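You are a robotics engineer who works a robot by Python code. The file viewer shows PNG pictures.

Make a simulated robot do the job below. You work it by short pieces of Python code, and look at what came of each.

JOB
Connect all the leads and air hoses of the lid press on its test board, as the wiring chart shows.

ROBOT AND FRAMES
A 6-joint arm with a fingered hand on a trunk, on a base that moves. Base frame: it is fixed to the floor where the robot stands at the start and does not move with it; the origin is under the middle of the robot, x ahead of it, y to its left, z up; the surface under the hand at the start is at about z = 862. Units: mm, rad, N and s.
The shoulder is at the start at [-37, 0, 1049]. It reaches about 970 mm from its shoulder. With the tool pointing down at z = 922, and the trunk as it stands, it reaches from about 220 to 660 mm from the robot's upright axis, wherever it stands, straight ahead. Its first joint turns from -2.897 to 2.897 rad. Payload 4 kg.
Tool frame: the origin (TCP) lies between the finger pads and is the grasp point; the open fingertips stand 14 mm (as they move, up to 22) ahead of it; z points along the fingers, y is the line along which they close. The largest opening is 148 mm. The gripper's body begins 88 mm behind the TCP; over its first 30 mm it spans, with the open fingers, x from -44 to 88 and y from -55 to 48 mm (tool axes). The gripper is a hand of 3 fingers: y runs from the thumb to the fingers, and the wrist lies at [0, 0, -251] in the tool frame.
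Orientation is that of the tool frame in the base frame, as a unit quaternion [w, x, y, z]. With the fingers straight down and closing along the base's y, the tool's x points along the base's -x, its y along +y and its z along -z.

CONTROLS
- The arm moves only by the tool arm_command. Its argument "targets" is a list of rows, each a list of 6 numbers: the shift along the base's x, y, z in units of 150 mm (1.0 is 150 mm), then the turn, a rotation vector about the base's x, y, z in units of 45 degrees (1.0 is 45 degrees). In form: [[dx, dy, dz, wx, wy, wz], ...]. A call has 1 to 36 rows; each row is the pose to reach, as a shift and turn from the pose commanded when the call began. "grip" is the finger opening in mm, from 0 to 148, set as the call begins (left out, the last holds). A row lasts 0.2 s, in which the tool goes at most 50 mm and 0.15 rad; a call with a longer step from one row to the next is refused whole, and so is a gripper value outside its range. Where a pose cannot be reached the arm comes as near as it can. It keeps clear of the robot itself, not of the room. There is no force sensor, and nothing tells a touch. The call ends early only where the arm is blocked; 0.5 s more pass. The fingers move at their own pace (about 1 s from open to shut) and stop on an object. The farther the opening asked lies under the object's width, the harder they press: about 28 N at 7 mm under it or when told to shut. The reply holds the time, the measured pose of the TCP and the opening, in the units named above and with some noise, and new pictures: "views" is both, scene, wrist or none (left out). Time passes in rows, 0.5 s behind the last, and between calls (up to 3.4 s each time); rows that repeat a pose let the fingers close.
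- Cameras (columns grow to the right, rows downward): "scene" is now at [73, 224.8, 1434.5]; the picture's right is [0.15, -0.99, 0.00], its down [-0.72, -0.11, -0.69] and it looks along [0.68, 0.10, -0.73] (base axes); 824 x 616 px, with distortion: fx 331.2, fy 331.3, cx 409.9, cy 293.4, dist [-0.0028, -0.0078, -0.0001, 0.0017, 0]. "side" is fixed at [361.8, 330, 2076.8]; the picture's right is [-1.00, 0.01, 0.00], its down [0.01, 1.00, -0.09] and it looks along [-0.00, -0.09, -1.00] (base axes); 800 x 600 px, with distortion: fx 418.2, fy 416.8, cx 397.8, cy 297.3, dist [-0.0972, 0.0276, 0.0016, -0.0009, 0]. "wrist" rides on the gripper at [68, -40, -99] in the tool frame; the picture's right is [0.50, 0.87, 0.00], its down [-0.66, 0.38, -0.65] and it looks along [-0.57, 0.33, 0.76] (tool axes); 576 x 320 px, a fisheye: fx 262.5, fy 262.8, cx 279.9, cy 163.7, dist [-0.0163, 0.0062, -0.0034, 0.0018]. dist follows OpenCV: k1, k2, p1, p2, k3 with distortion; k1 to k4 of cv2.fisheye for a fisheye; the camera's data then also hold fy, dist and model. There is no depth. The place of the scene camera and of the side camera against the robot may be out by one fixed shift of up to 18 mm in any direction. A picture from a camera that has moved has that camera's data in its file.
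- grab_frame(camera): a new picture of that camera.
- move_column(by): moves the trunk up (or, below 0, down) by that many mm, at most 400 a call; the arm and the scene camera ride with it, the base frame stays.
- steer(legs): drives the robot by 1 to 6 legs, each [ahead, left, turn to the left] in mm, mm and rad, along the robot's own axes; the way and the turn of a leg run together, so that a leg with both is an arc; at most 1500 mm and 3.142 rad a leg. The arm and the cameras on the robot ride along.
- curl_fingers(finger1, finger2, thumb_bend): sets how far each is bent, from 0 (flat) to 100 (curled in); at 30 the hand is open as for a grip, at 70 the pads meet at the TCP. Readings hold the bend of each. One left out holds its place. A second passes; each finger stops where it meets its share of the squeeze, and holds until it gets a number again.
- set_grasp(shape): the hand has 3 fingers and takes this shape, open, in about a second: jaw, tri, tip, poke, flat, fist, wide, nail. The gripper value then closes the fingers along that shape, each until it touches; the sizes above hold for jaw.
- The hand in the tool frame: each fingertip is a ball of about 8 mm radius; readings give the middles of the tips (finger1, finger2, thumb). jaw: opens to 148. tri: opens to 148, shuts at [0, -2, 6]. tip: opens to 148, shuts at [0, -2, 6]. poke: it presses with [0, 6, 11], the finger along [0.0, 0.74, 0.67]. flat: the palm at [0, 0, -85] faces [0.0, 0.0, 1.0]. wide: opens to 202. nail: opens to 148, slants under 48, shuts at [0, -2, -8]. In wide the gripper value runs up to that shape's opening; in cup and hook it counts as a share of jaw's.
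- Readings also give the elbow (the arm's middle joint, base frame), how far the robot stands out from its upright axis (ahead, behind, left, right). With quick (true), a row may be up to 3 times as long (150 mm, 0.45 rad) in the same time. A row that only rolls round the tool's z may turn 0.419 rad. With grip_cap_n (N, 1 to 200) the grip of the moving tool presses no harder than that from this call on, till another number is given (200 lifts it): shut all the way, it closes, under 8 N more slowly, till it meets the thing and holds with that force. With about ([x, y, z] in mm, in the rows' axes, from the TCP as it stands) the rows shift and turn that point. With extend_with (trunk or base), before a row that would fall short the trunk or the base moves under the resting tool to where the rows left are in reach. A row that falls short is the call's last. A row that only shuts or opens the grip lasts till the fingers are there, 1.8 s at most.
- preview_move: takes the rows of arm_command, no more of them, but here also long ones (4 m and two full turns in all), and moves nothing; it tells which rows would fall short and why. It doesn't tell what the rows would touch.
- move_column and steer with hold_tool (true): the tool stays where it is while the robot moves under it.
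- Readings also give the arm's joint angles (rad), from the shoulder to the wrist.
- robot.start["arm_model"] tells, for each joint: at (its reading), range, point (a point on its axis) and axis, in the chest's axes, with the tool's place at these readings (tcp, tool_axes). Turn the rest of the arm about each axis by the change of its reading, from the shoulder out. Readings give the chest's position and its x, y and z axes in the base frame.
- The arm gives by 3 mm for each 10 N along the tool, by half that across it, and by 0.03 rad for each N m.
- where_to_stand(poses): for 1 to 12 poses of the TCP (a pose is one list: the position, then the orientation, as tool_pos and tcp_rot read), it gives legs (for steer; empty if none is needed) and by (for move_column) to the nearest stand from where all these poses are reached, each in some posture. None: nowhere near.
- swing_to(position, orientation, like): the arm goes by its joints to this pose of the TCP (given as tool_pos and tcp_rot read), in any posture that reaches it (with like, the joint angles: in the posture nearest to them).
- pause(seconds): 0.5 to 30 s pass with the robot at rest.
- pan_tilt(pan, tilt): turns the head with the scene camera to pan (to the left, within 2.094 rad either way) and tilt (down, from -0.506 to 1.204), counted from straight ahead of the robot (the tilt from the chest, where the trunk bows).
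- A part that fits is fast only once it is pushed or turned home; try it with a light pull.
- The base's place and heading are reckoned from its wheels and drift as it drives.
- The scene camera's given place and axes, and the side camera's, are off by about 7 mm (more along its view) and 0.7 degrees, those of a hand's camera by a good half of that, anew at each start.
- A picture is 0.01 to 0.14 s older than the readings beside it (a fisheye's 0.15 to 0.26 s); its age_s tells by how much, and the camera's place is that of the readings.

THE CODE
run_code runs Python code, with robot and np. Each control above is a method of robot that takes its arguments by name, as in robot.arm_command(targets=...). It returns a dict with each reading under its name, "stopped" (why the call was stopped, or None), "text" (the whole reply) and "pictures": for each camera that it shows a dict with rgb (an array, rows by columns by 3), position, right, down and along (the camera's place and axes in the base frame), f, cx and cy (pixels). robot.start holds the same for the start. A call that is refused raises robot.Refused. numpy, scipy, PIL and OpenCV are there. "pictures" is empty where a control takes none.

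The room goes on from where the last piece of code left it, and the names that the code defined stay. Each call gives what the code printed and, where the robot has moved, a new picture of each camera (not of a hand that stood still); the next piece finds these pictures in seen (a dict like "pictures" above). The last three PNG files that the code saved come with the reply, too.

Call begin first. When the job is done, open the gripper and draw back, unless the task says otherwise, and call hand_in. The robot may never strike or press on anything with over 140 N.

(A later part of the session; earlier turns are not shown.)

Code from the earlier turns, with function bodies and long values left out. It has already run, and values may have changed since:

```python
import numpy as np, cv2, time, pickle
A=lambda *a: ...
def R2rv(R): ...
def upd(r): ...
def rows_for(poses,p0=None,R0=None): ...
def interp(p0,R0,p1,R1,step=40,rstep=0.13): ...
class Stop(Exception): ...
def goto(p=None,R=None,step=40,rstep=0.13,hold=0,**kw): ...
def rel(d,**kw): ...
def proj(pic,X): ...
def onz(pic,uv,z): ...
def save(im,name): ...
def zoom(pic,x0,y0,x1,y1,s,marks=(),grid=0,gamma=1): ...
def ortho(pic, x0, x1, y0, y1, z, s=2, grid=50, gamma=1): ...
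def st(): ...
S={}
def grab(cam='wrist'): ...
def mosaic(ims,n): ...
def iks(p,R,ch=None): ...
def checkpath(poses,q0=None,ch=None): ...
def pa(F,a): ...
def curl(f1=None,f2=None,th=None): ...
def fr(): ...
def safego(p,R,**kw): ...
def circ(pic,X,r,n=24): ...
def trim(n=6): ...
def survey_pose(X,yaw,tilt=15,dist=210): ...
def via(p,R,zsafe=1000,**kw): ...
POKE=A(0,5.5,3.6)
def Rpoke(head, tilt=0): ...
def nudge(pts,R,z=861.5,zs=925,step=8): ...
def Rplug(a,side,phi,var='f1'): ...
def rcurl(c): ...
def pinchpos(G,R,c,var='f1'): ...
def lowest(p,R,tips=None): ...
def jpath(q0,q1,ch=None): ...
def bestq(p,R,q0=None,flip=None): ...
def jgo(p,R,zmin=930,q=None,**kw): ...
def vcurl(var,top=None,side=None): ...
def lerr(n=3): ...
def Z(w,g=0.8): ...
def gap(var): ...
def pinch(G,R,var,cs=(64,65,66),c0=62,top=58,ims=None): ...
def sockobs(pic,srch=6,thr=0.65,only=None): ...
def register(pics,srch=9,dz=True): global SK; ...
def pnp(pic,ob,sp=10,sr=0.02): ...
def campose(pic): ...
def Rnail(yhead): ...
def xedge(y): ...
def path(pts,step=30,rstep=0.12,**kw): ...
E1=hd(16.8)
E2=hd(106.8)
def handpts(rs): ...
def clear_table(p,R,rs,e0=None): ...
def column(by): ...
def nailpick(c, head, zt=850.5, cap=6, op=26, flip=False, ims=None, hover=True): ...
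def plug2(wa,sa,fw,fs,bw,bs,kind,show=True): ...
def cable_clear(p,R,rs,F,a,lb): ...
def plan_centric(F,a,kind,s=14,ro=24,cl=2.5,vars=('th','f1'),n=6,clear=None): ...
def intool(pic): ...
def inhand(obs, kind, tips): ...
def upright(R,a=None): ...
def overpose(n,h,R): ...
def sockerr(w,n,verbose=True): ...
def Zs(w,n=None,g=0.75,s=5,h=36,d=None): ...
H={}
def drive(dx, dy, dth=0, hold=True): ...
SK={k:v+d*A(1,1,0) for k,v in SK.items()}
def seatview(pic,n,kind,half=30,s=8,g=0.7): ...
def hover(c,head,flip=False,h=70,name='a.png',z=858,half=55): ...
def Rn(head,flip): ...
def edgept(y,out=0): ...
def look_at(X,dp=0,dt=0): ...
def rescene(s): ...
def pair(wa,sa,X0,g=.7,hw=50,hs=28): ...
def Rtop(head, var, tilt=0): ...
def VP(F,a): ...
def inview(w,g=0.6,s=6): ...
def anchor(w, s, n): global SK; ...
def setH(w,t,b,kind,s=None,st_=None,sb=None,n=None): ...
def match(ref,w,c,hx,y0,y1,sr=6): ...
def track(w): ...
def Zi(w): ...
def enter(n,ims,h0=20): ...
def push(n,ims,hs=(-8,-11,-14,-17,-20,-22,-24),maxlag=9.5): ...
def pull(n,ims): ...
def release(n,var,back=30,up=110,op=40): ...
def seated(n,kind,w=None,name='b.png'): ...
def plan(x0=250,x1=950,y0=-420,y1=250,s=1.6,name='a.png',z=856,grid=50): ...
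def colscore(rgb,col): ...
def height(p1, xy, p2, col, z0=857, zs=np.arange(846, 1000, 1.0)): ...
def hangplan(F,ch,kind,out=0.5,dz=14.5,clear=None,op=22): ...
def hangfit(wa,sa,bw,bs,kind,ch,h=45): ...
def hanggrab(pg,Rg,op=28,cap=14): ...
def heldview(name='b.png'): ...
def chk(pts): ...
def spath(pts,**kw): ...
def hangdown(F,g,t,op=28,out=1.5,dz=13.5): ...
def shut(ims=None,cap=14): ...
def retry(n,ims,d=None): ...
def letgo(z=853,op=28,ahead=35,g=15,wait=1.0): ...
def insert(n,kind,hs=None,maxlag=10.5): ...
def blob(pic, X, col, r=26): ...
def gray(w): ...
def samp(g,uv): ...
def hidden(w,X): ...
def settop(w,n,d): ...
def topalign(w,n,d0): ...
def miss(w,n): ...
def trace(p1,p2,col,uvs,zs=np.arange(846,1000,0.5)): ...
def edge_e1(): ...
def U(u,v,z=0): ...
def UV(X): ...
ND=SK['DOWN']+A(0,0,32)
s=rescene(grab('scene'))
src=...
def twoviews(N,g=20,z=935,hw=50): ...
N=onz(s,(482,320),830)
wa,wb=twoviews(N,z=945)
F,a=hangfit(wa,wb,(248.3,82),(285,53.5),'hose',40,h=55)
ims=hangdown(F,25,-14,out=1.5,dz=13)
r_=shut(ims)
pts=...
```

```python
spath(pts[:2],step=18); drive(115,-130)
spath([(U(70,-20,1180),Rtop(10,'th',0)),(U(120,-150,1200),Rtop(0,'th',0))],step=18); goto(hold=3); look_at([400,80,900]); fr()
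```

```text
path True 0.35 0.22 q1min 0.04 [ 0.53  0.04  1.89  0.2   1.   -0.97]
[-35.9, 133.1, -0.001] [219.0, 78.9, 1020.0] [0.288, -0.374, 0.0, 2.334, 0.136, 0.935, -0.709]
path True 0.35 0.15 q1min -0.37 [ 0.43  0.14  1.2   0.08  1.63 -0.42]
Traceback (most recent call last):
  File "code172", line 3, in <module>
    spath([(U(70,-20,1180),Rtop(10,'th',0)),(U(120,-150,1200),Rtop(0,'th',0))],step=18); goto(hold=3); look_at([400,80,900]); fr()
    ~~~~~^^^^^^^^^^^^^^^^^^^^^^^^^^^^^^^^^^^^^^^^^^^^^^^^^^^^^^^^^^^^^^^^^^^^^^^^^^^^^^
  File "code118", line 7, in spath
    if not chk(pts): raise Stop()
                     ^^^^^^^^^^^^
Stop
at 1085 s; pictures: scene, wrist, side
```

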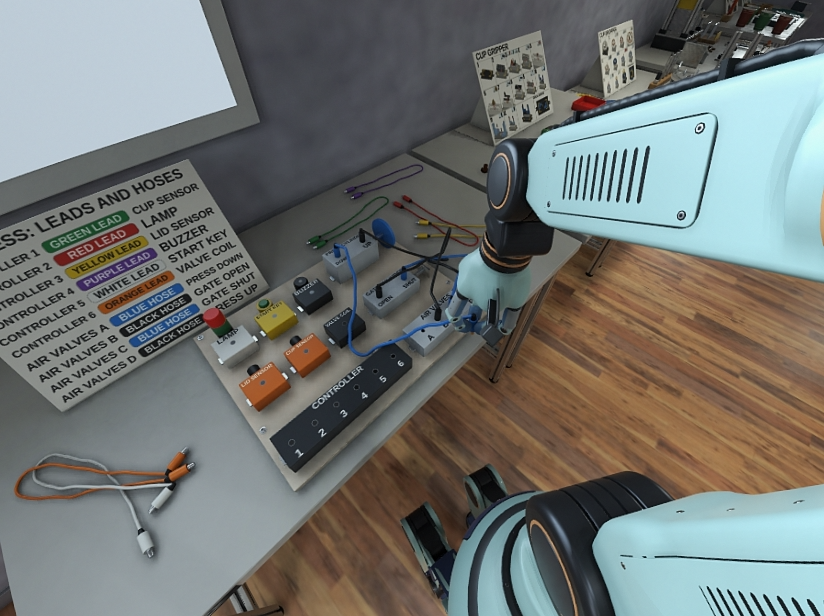

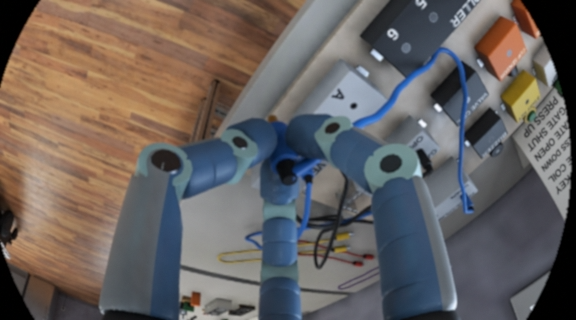

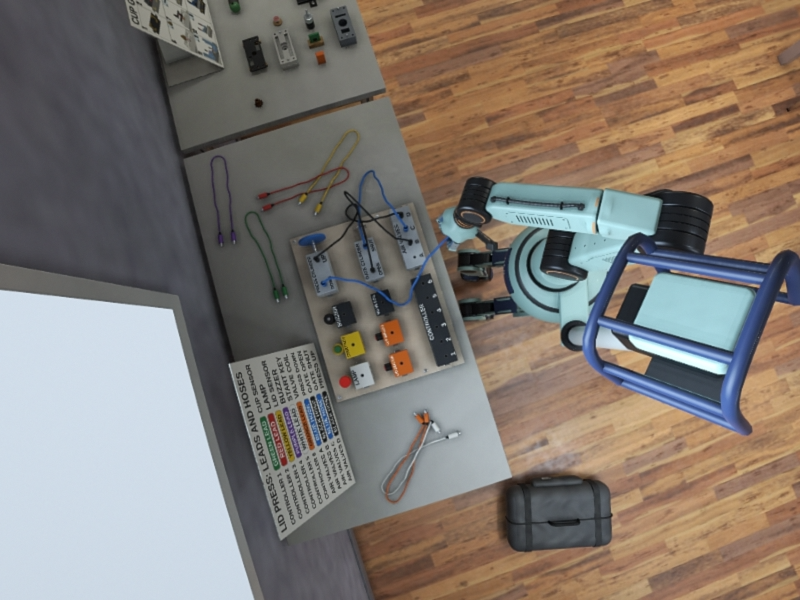

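```python
pts=[(U(70,-20,1180),Rtop(10,'th',0)),(U(120,-150,1200),Rtop(0,'th',0))]
r=robot.preview_move(targets=rows_for(pts)); print(r['text'], [k for k in r])
```

```text
every row is in reach
fingertips at the last pose, as now bent (base frame): [[395.0, -29.0, 1194.0], [395.0, -51.0, 1194.0], [378.0, -40.0, 1195.0]] ['stopped', 'text', 'every row is in reach', 'fingertips at the last pose, as now bent (base frame)', 'pictures']
at 1085 s; pictures: scene, wrist, side
```

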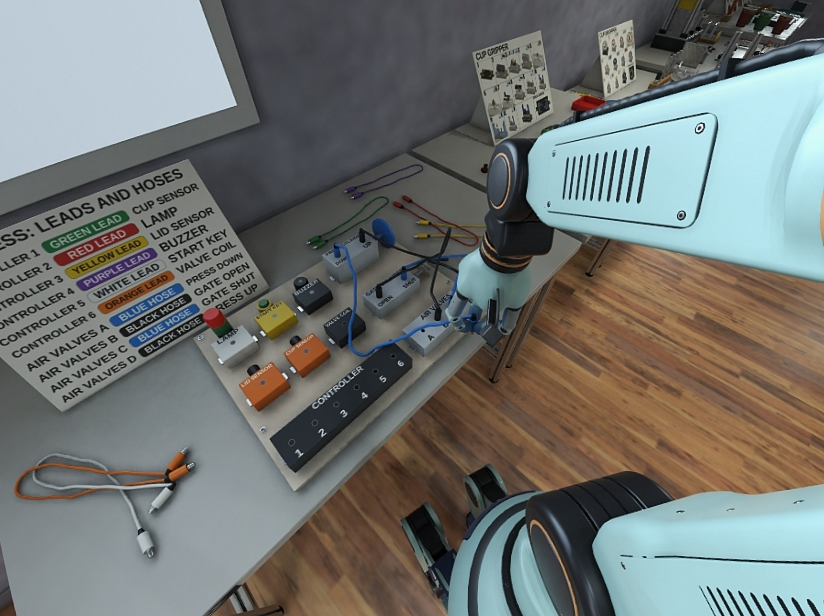

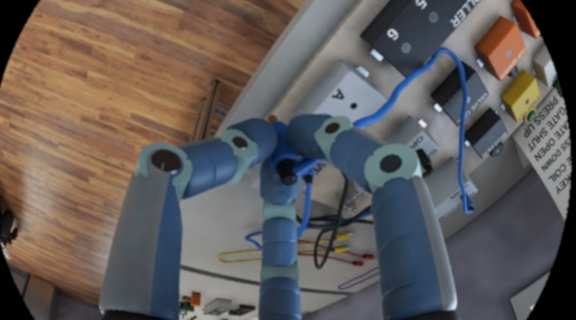

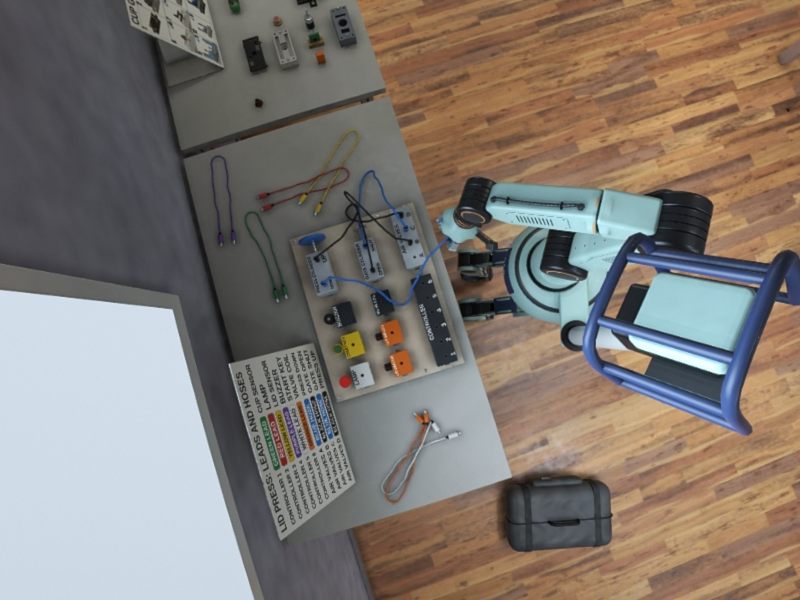

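```python
src='''
def chk(pts):
    ps=[];a_=(S['cp'],S['cR'])
    for b in pts: ps+=interp(*a_,*b); a_=b
    ok,m,dq,qs=checkpath(ps)
    if not(ok and m>0.04 and dq<0.5): print('path not ok',ok,round(m,2),round(dq,2),qs[-1]); return False
    if np.linalg.norm(R2rv(pts[-1][1]@S['cR'].T))<2.8 and max(np.linalg.norm(R2rv(R_@S['cR'].T)) for _,R_ in pts)<2.8:
        t=robot.preview_move(targets=rows_for(pts))['text']
        if not t.startswith('every row is in reach'): print(t[:400]); return False
    return True
def spath(pts,**kw):
    if not chk(pts): raise Stop()
    return path(pts,**kw)
'''
exec(src); open('lib17.py','a').write(src)
spath(pts,step=18); goto(hold=3); look_at([400,80,900]); fr()
s=rescene(grab('scene')); sd=grab('side'); save(np.hstack([zoom(s,300,150,560,400,3,grid=20,gamma=0.8),zoom(sd,280,150,480,400,3,grid=20,gamma=0.8)]),'a.png')
```

```text
r [11.83 12.05 10.  ] z [6.1 5.8 5.2] bend [68.0, 67.0, 67.0] world z [1194.35 1194.58 1195.17]
scene pnp 13 [-0.81  1.35 -1.62 -0.04  3.15  3.62] 0.05
at 1091 s; pictures: scene, wrist, side, a.png
```

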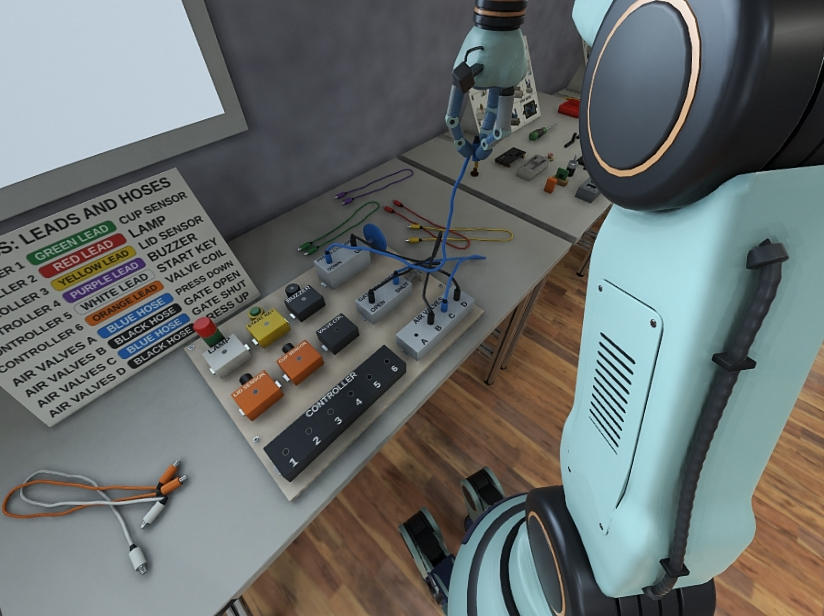

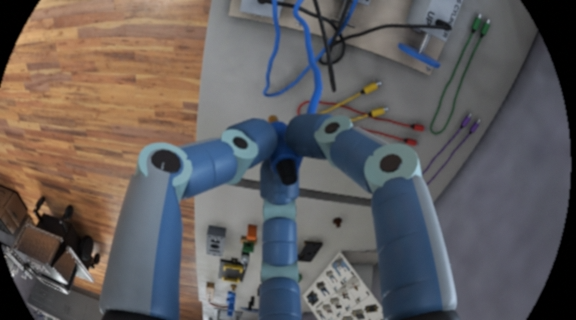

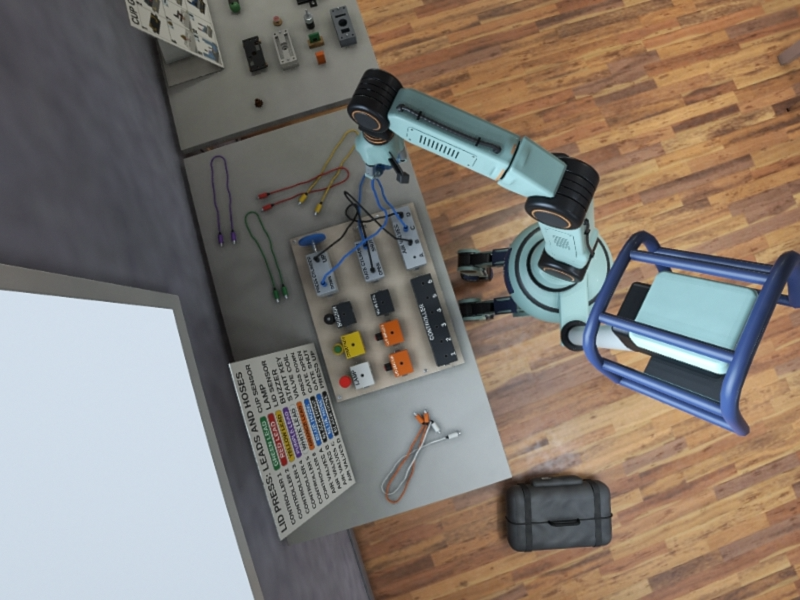

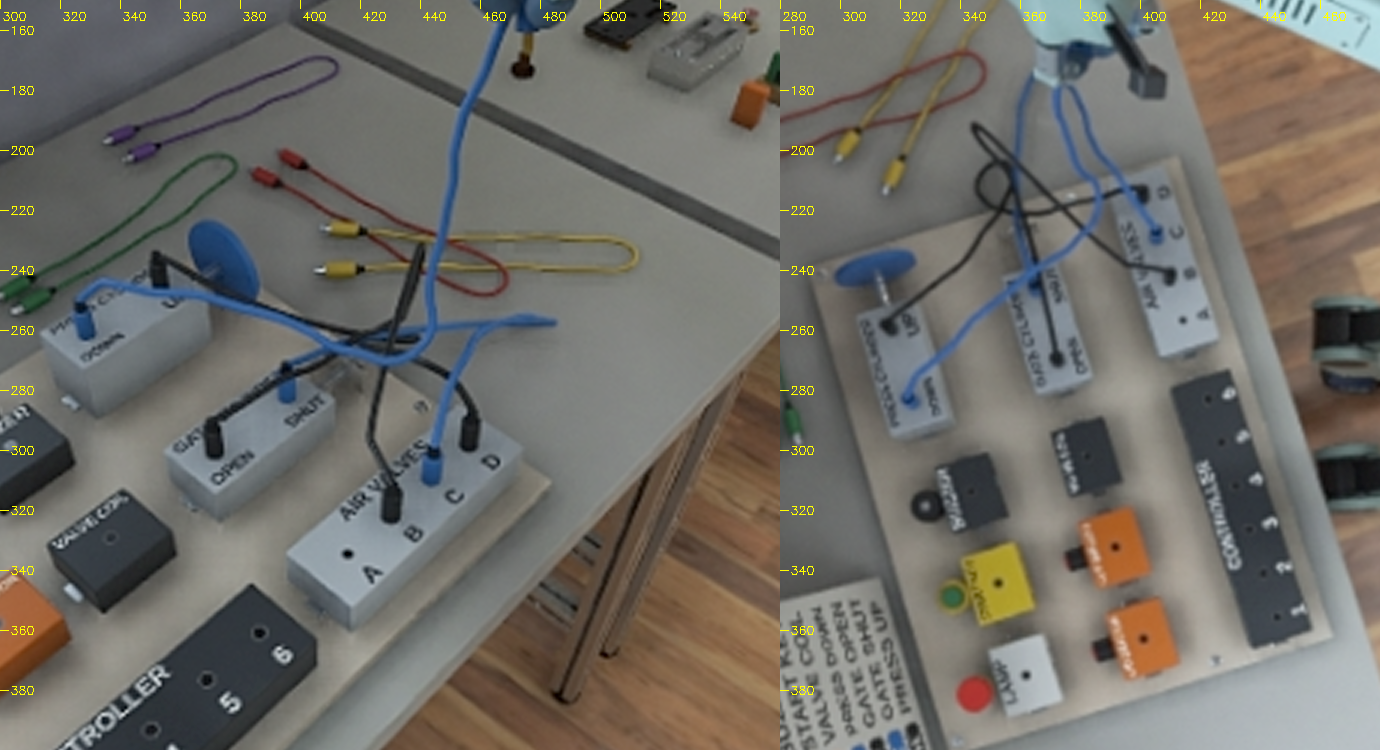

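```python
R2=Rtop(-62,'th',0)
spath([(U(200,-200,1130),Rtop(0,'th',0)),(U(170,-160,1070),Rtop(-20,'th',0)),(U(110,-60,1040),Rtop(-50,'th',0)),(SK['A']+A(0,0,115),R2),(SK['A']+A(0,0,85),R2)],step=16)
goto(hold=3); w,s=heldview('a.png')
```

```text
scene pnp 13 [-0.7   1.25 -1.54 -0.11  3.1   3.62] 0.04
at 1098 s; pictures: scene, wrist, side, a.png
```

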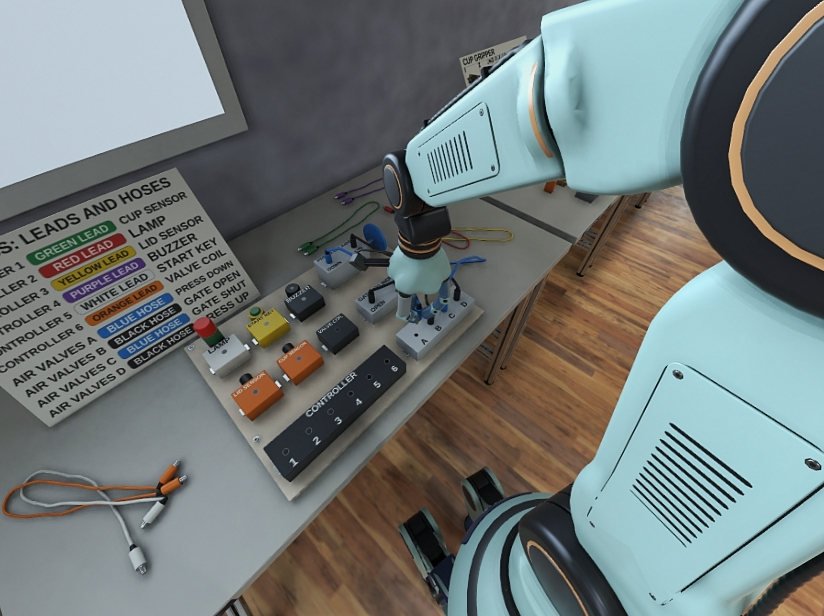

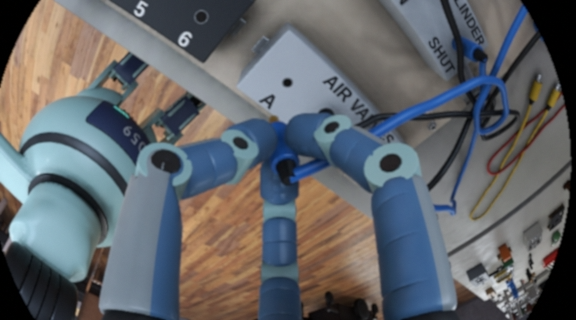

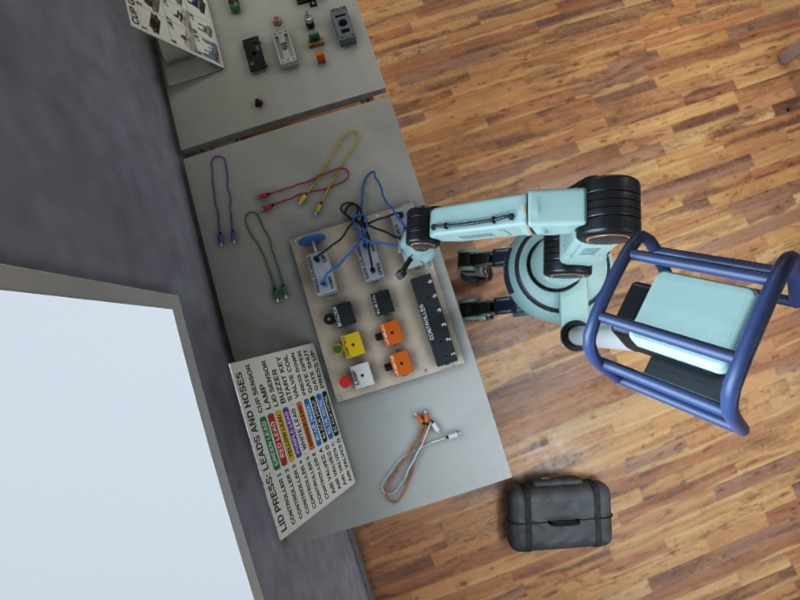

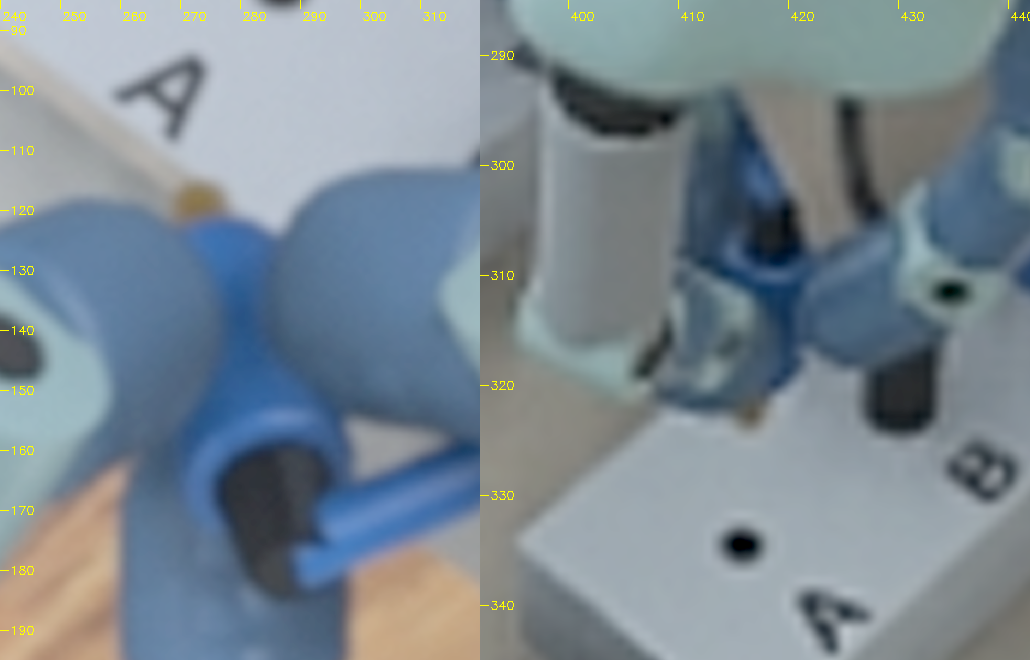

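```python
src='''
def reanchor(w,srch=14):
    global SK
    ob=sockobs(w,srch,0.6); d=A([onz(w,v[0],SK[k][2])-SK[k] for k,v in ob.items()])
    if len(d): m=np.median(d,0); SK={k:v+m for k,v in SK.items()}; print('reanchor',list(ob),m)
'''
exec(src); open('lib17.py','a').write(src)
reanchor(w); H.pop('top',None); H.pop('d',None)
setH(w,(273.5,119.3),(284.3,165),'hose',s,(416.6,322.6),None,'A')
ok=insert('A','hose')
```

```text
reanchor ['C6', 'A'] [ 2.83 -2.52  0.  ]
scene pnp 13 [-0.58 -1.21  0.92  0.17  3.2   3.6 ] 0.03
tip [-0.11 -4.12 31.13] back [-1.66  3.33 -1.45] axis [ 0.05 -0.22  0.97] tilt 13.1 cost 2.2 sd [0.57 0.45 0.98]
track [0.75 0.5 ] 0.95 [0.   0.25] 0.98
miss [  0.92   1.43 -21.59]
track [1.  0.5] 0.97 [0.   0.25] 0.98
miss [  0.25   0.02 -10.57]
miss [-0.51  0.71 -3.68]
at -5: miss [-1.69 -1.55  4.05] lag 0.7 back moved [0.25 0.75] 0.97
-8 lag 1.8 hand depth 6.0 slip [0.25 1.  ] 0.97
-11 lag 3.8 hand depth 7.1 slip [0.75 1.75] 0.97
-14 lag 4.7 hand depth 9.0 slip [1.25 2.75] 0.98
-17 lag 5.2 hand depth 11.4 slip [1.25 3.5 ] 0.95
-20 lag 6.6 hand depth 13.6 slip [1.25 4.  ] 0.96
-22 lag 8.1 hand depth 14.1 slip [1.5 5. ] 0.96
-24 lag 10.1 hand depth 14.4 slip [2.25 6.5 ] 0.96
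-26 lag 9.9 hand depth 15.8 slip [2.5 8. ] 0.95
pull 0.5 lag 2.4 hand depth 13.6
pull 3.0 lag -0.2 hand depth 13.3
pull 0.5 lag 1.8 hand depth 13.7
True
at 1113 s; pictures: scene, wrist, side, a.png
```

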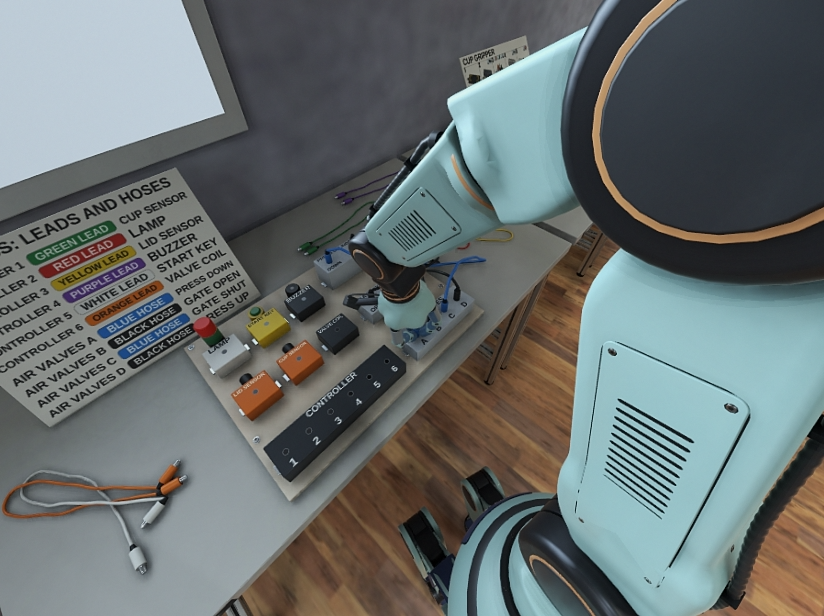

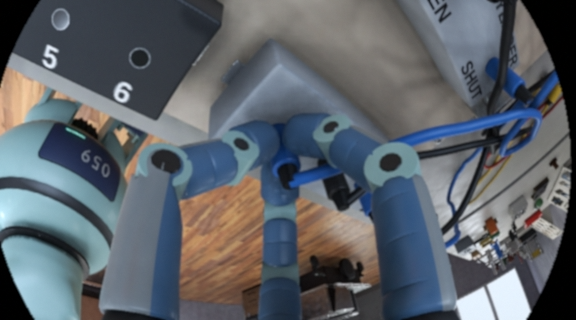

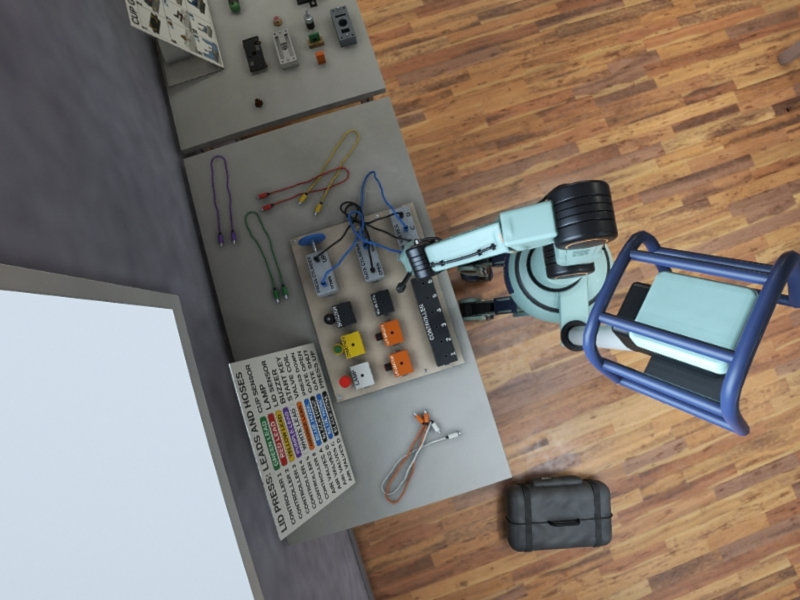

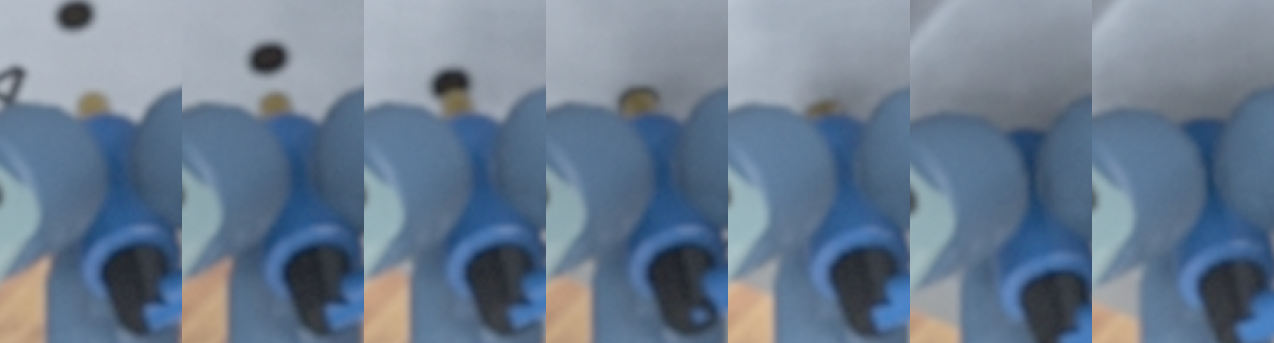

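```python
release('A','th',back=0,up=62,op=30); goto(grip=90,hold=4); seated('A','hose')
rel([20,0,90]); safego(A(340,200,1080),Rtop(-70,'th',0),grip=148)
drive(-100,340,hold=False); look_at([300,540,850])
p,R=survey_pose(A(290,660,855),180,20,290); jgo(p,R,zmin=975,hold=3); w=grab(); S['w1']=w
save(ortho(w,170,430,500,830,856,3.6,20,gamma=0.9),'a.png')
```

```text
scene pnp 12 [-0.67 -1.22  0.82  0.2   3.24  3.55] 0.05
A front face above the top: -1.8 mm
[-138.2, 471.0, 0.011] [237.6, 535.9, 1079.9] [-0.173, -0.073, 0.0, 1.82, -0.033, 1.211, 1.41]
at 1127 s; pictures: scene, wrist, side, b.png, a.png
```

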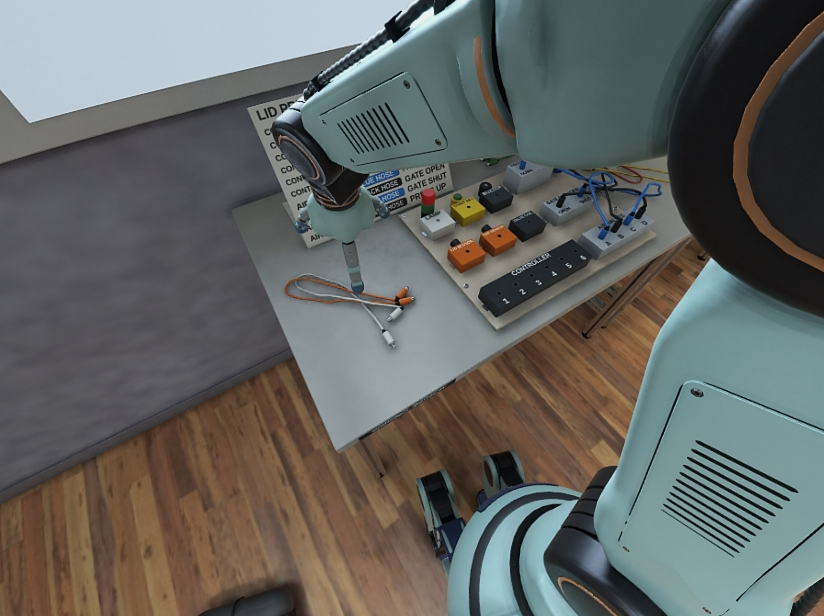

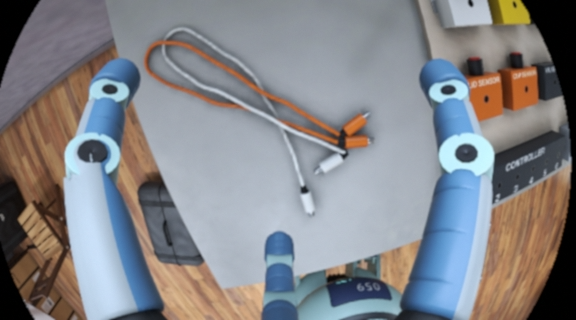

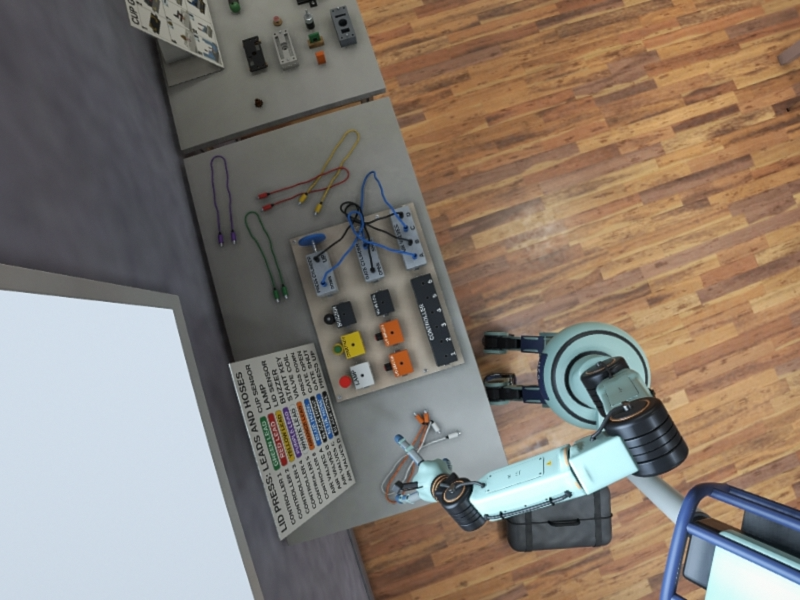

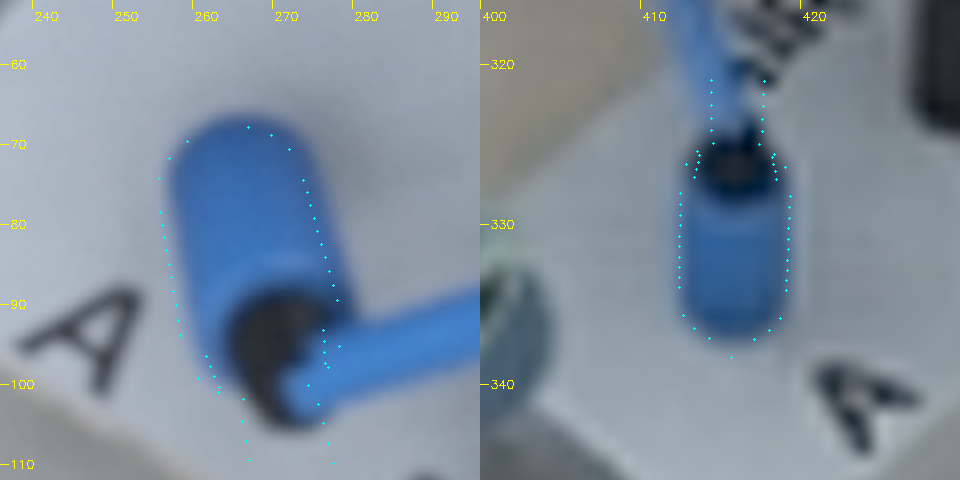

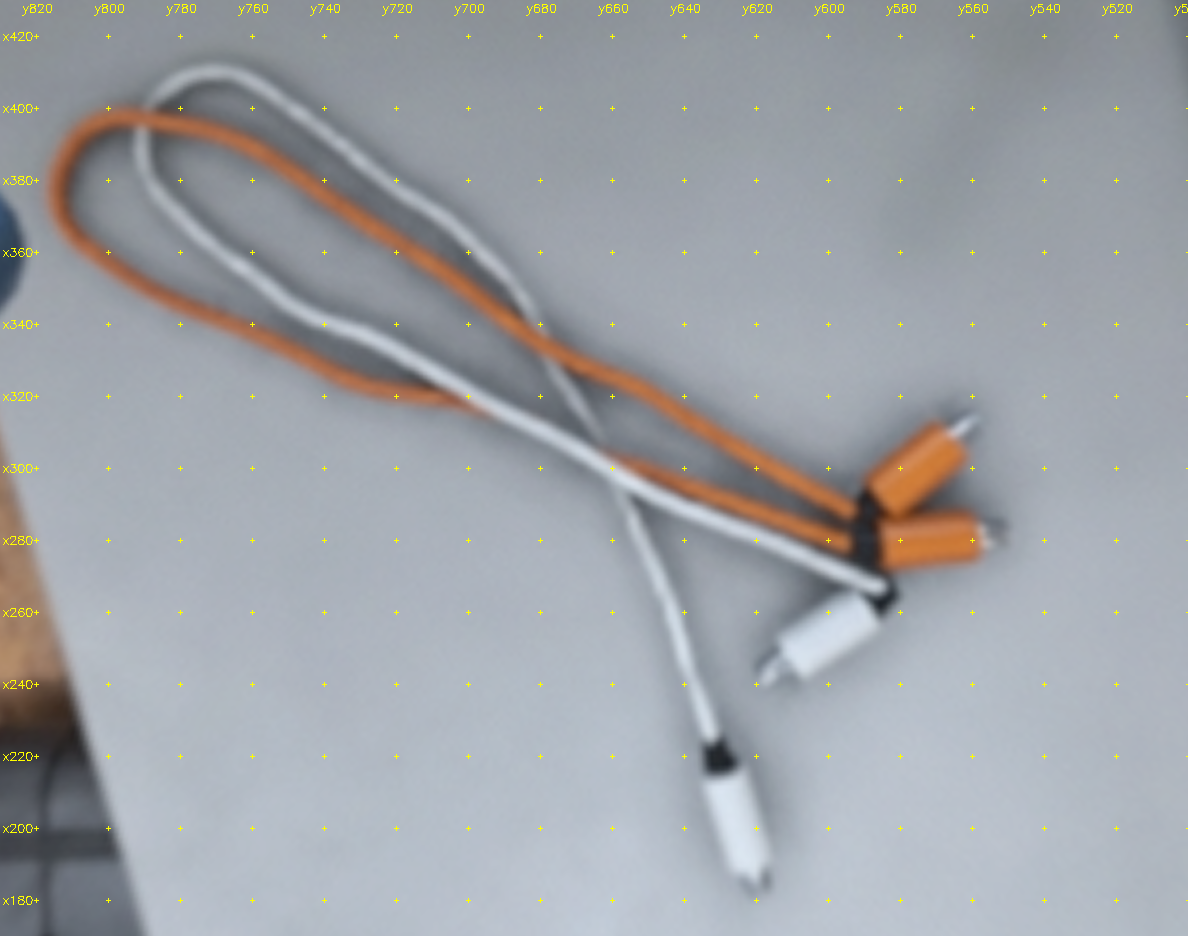

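```python
upd(robot.set_grasp(shape='nail')); goto(grip=26,hold=2)
jgo(A(300,590,1000),Rn(-38,False),zmin=970)
hover((303,572),-38,False,h=66,z=857,half=50); st()
```

```text
p [292.5 574.2 916. ] err [1.38 0.53 0.  ] rerr [ 0.22 -0.07  0.08] q [-0.225, 0.264, 0.0, 1.864, -0.051, 0.838, -0.644] tips [[17.9, 9.9, -8.4], [-17.7, 9.9, -7.6], [-0.1, -21.3, -8.4]] t 1138.7
at 1139 s; pictures: scene, wrist, side, a.png
```

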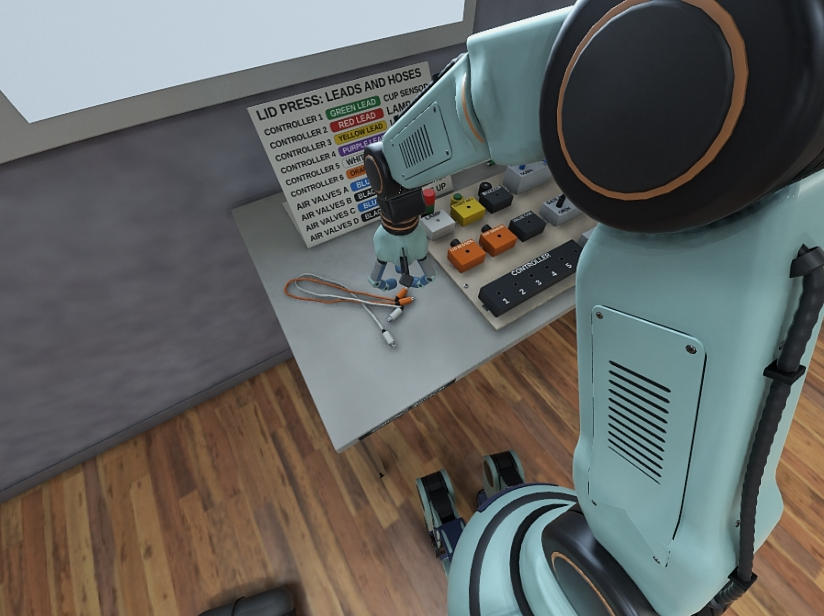

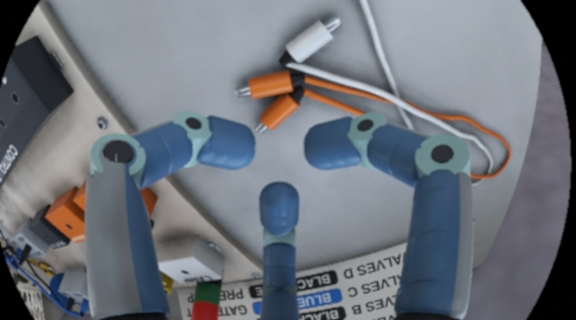

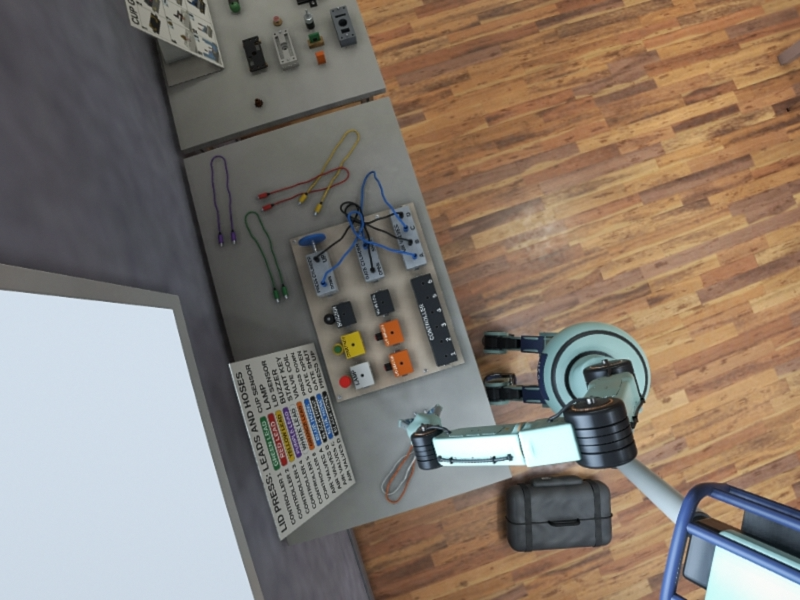

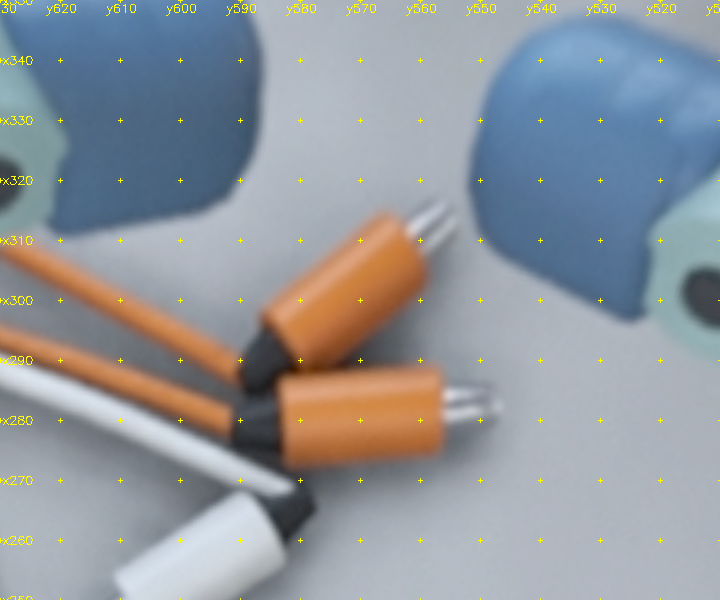

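```python
rel([0,0,40]); upd(robot.set_grasp(shape='poke'))
R=Rpoke(60,0); print(iks(A(300,560,900),R)[:1],POKE)
jgo(A(298,548,925)-R@POKE,R,zmin=900)
nudge([(298,547),(296,562),(298,574),(318,586),(345,594)],R,z=860)
upd(robot.set_grasp(shape='nail')); goto(grip=26,hold=2)
hover((325,590),-38,False,h=90,z=857,half=70)
```

```text
[array([-0.19,  0.3 ,  1.86, -0.05,  0.81, -0.82])] [0.  5.5 3.6]
down err [-0.45 -0.94  2.5 ]
end err [0.75 0.06 1.1 ]
at 1153 s; pictures: scene, wrist, side, a.png
```

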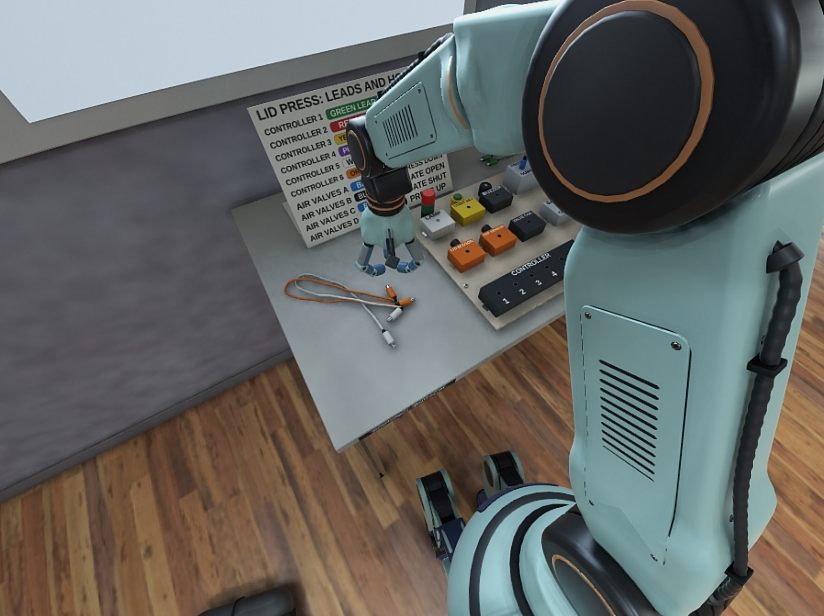

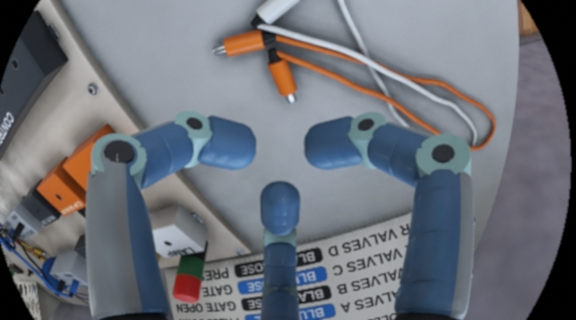

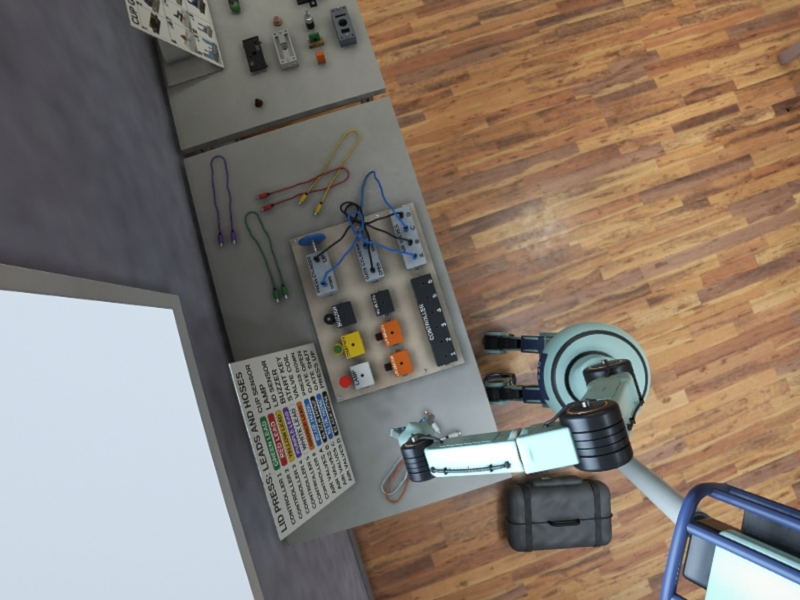

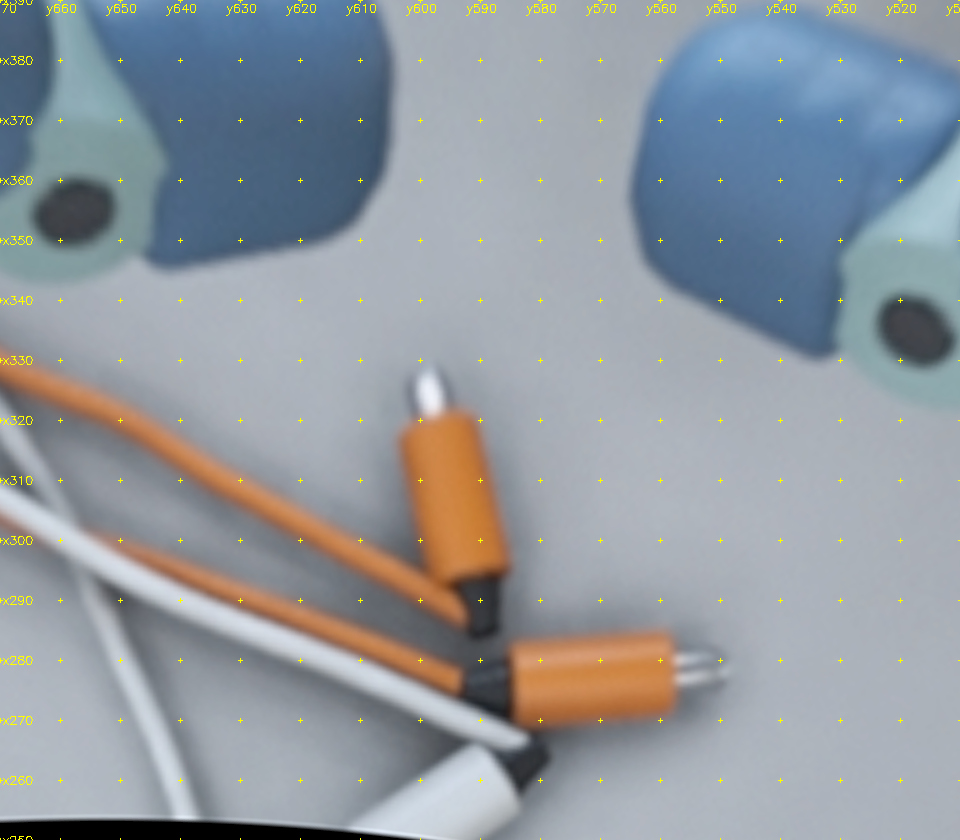

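```python
jgo(A(310,595,930),Rn(2,True),zmin=900)
ims=[]; nailpick((309.5,594.8),2,zt=849.5,flip=True,op=26,cap=6,ims=ims)
rel([0,0,16],step=6,hold=1); ims.append(Z(grab())); fr()
save(mosaic(ims,3),'a.png')
```

```text
e [ 1.01 -0.04  0.13] down [ 0.04 -1.1   6.6 ]
r [20.24 18.13 21.  ] z [ -8.2 -11.9  -8.1] bend [68.0, 71.0, 56.0] world z [864.22 868.18 864.08]
width 15.7
r [15.2  11.16 17.3 ] z [ -7.7 -10.9  -8.4] bend [71.0, 74.0, 58.0] world z [864.35 867.71 865.  ]
r [8.69 6.46 9.5 ] z [-8.2 -8.  -8. ] bend [74.0, 75.0, 63.0] world z [874.41 874.18 874.22]
at 1165 s; pictures: scene, wrist, side, a.png
```

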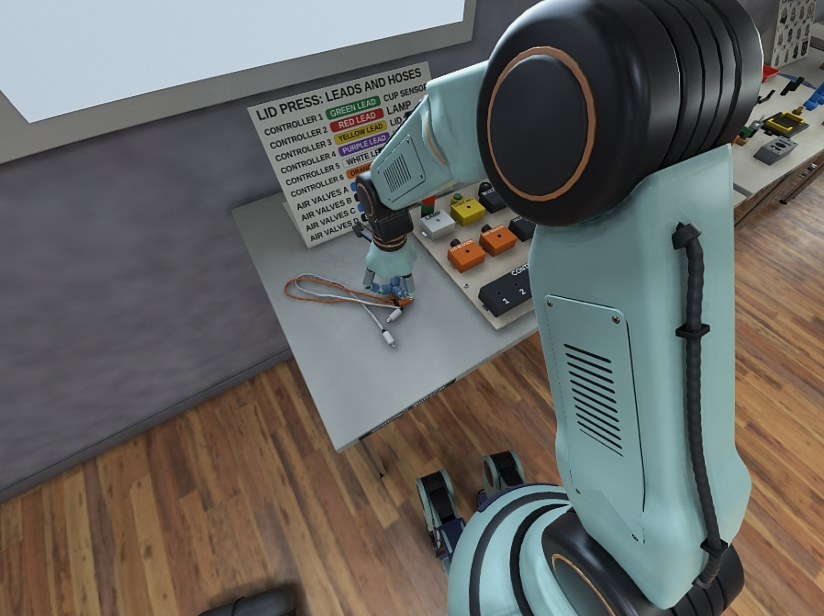

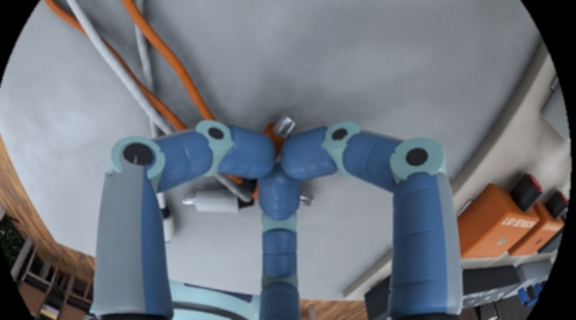

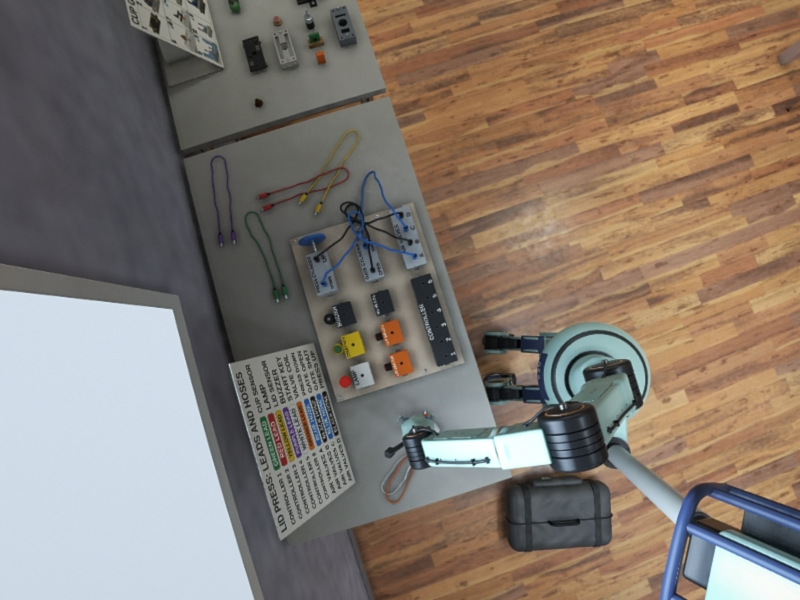

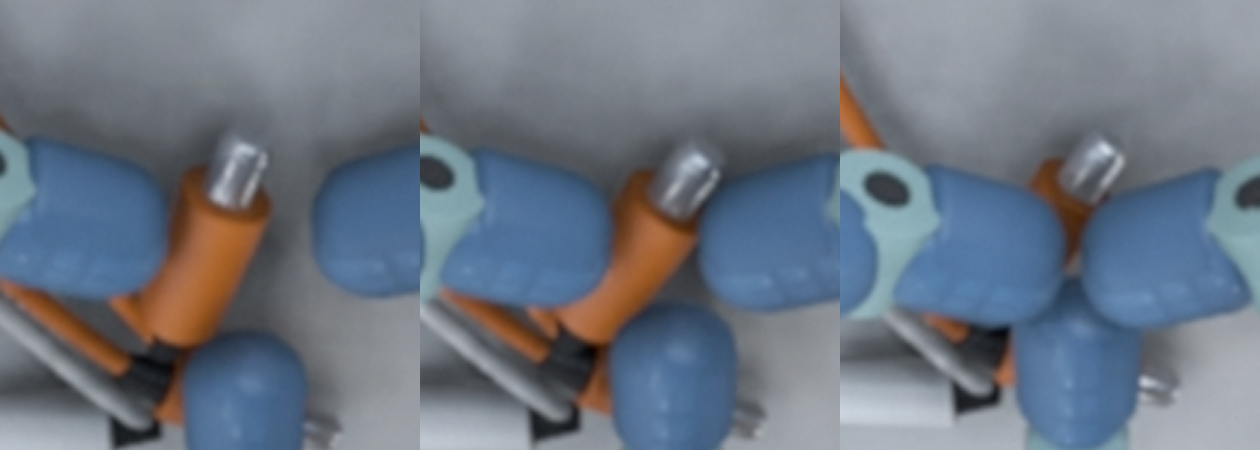

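```python
goto(grip=26,hold=2); rel([0,0,50]); upd(robot.set_grasp(shape='poke'))
R=Rpoke(20,0)
jgo(A(301,626,925)-R@POKE,R,zmin=900,hold=2); w=grab(); save(ortho(w,250,360,550,680,854,6,10,gamma=0.9),'b.png')
nudge([(300,626),(325,618),(365,606)],R,z=858.5)
upd(robot.set_grasp(shape='nail')); goto(grip=26,hold=2)
hover((365,590),-38,False,h=100,z=857,half=70)
```

```text
down err [-0.33 -1.72  2.7 ]
end err [0.17 0.08 1.7 ]
at 1183 s; pictures: scene, wrist, side, b.png, a.png
```

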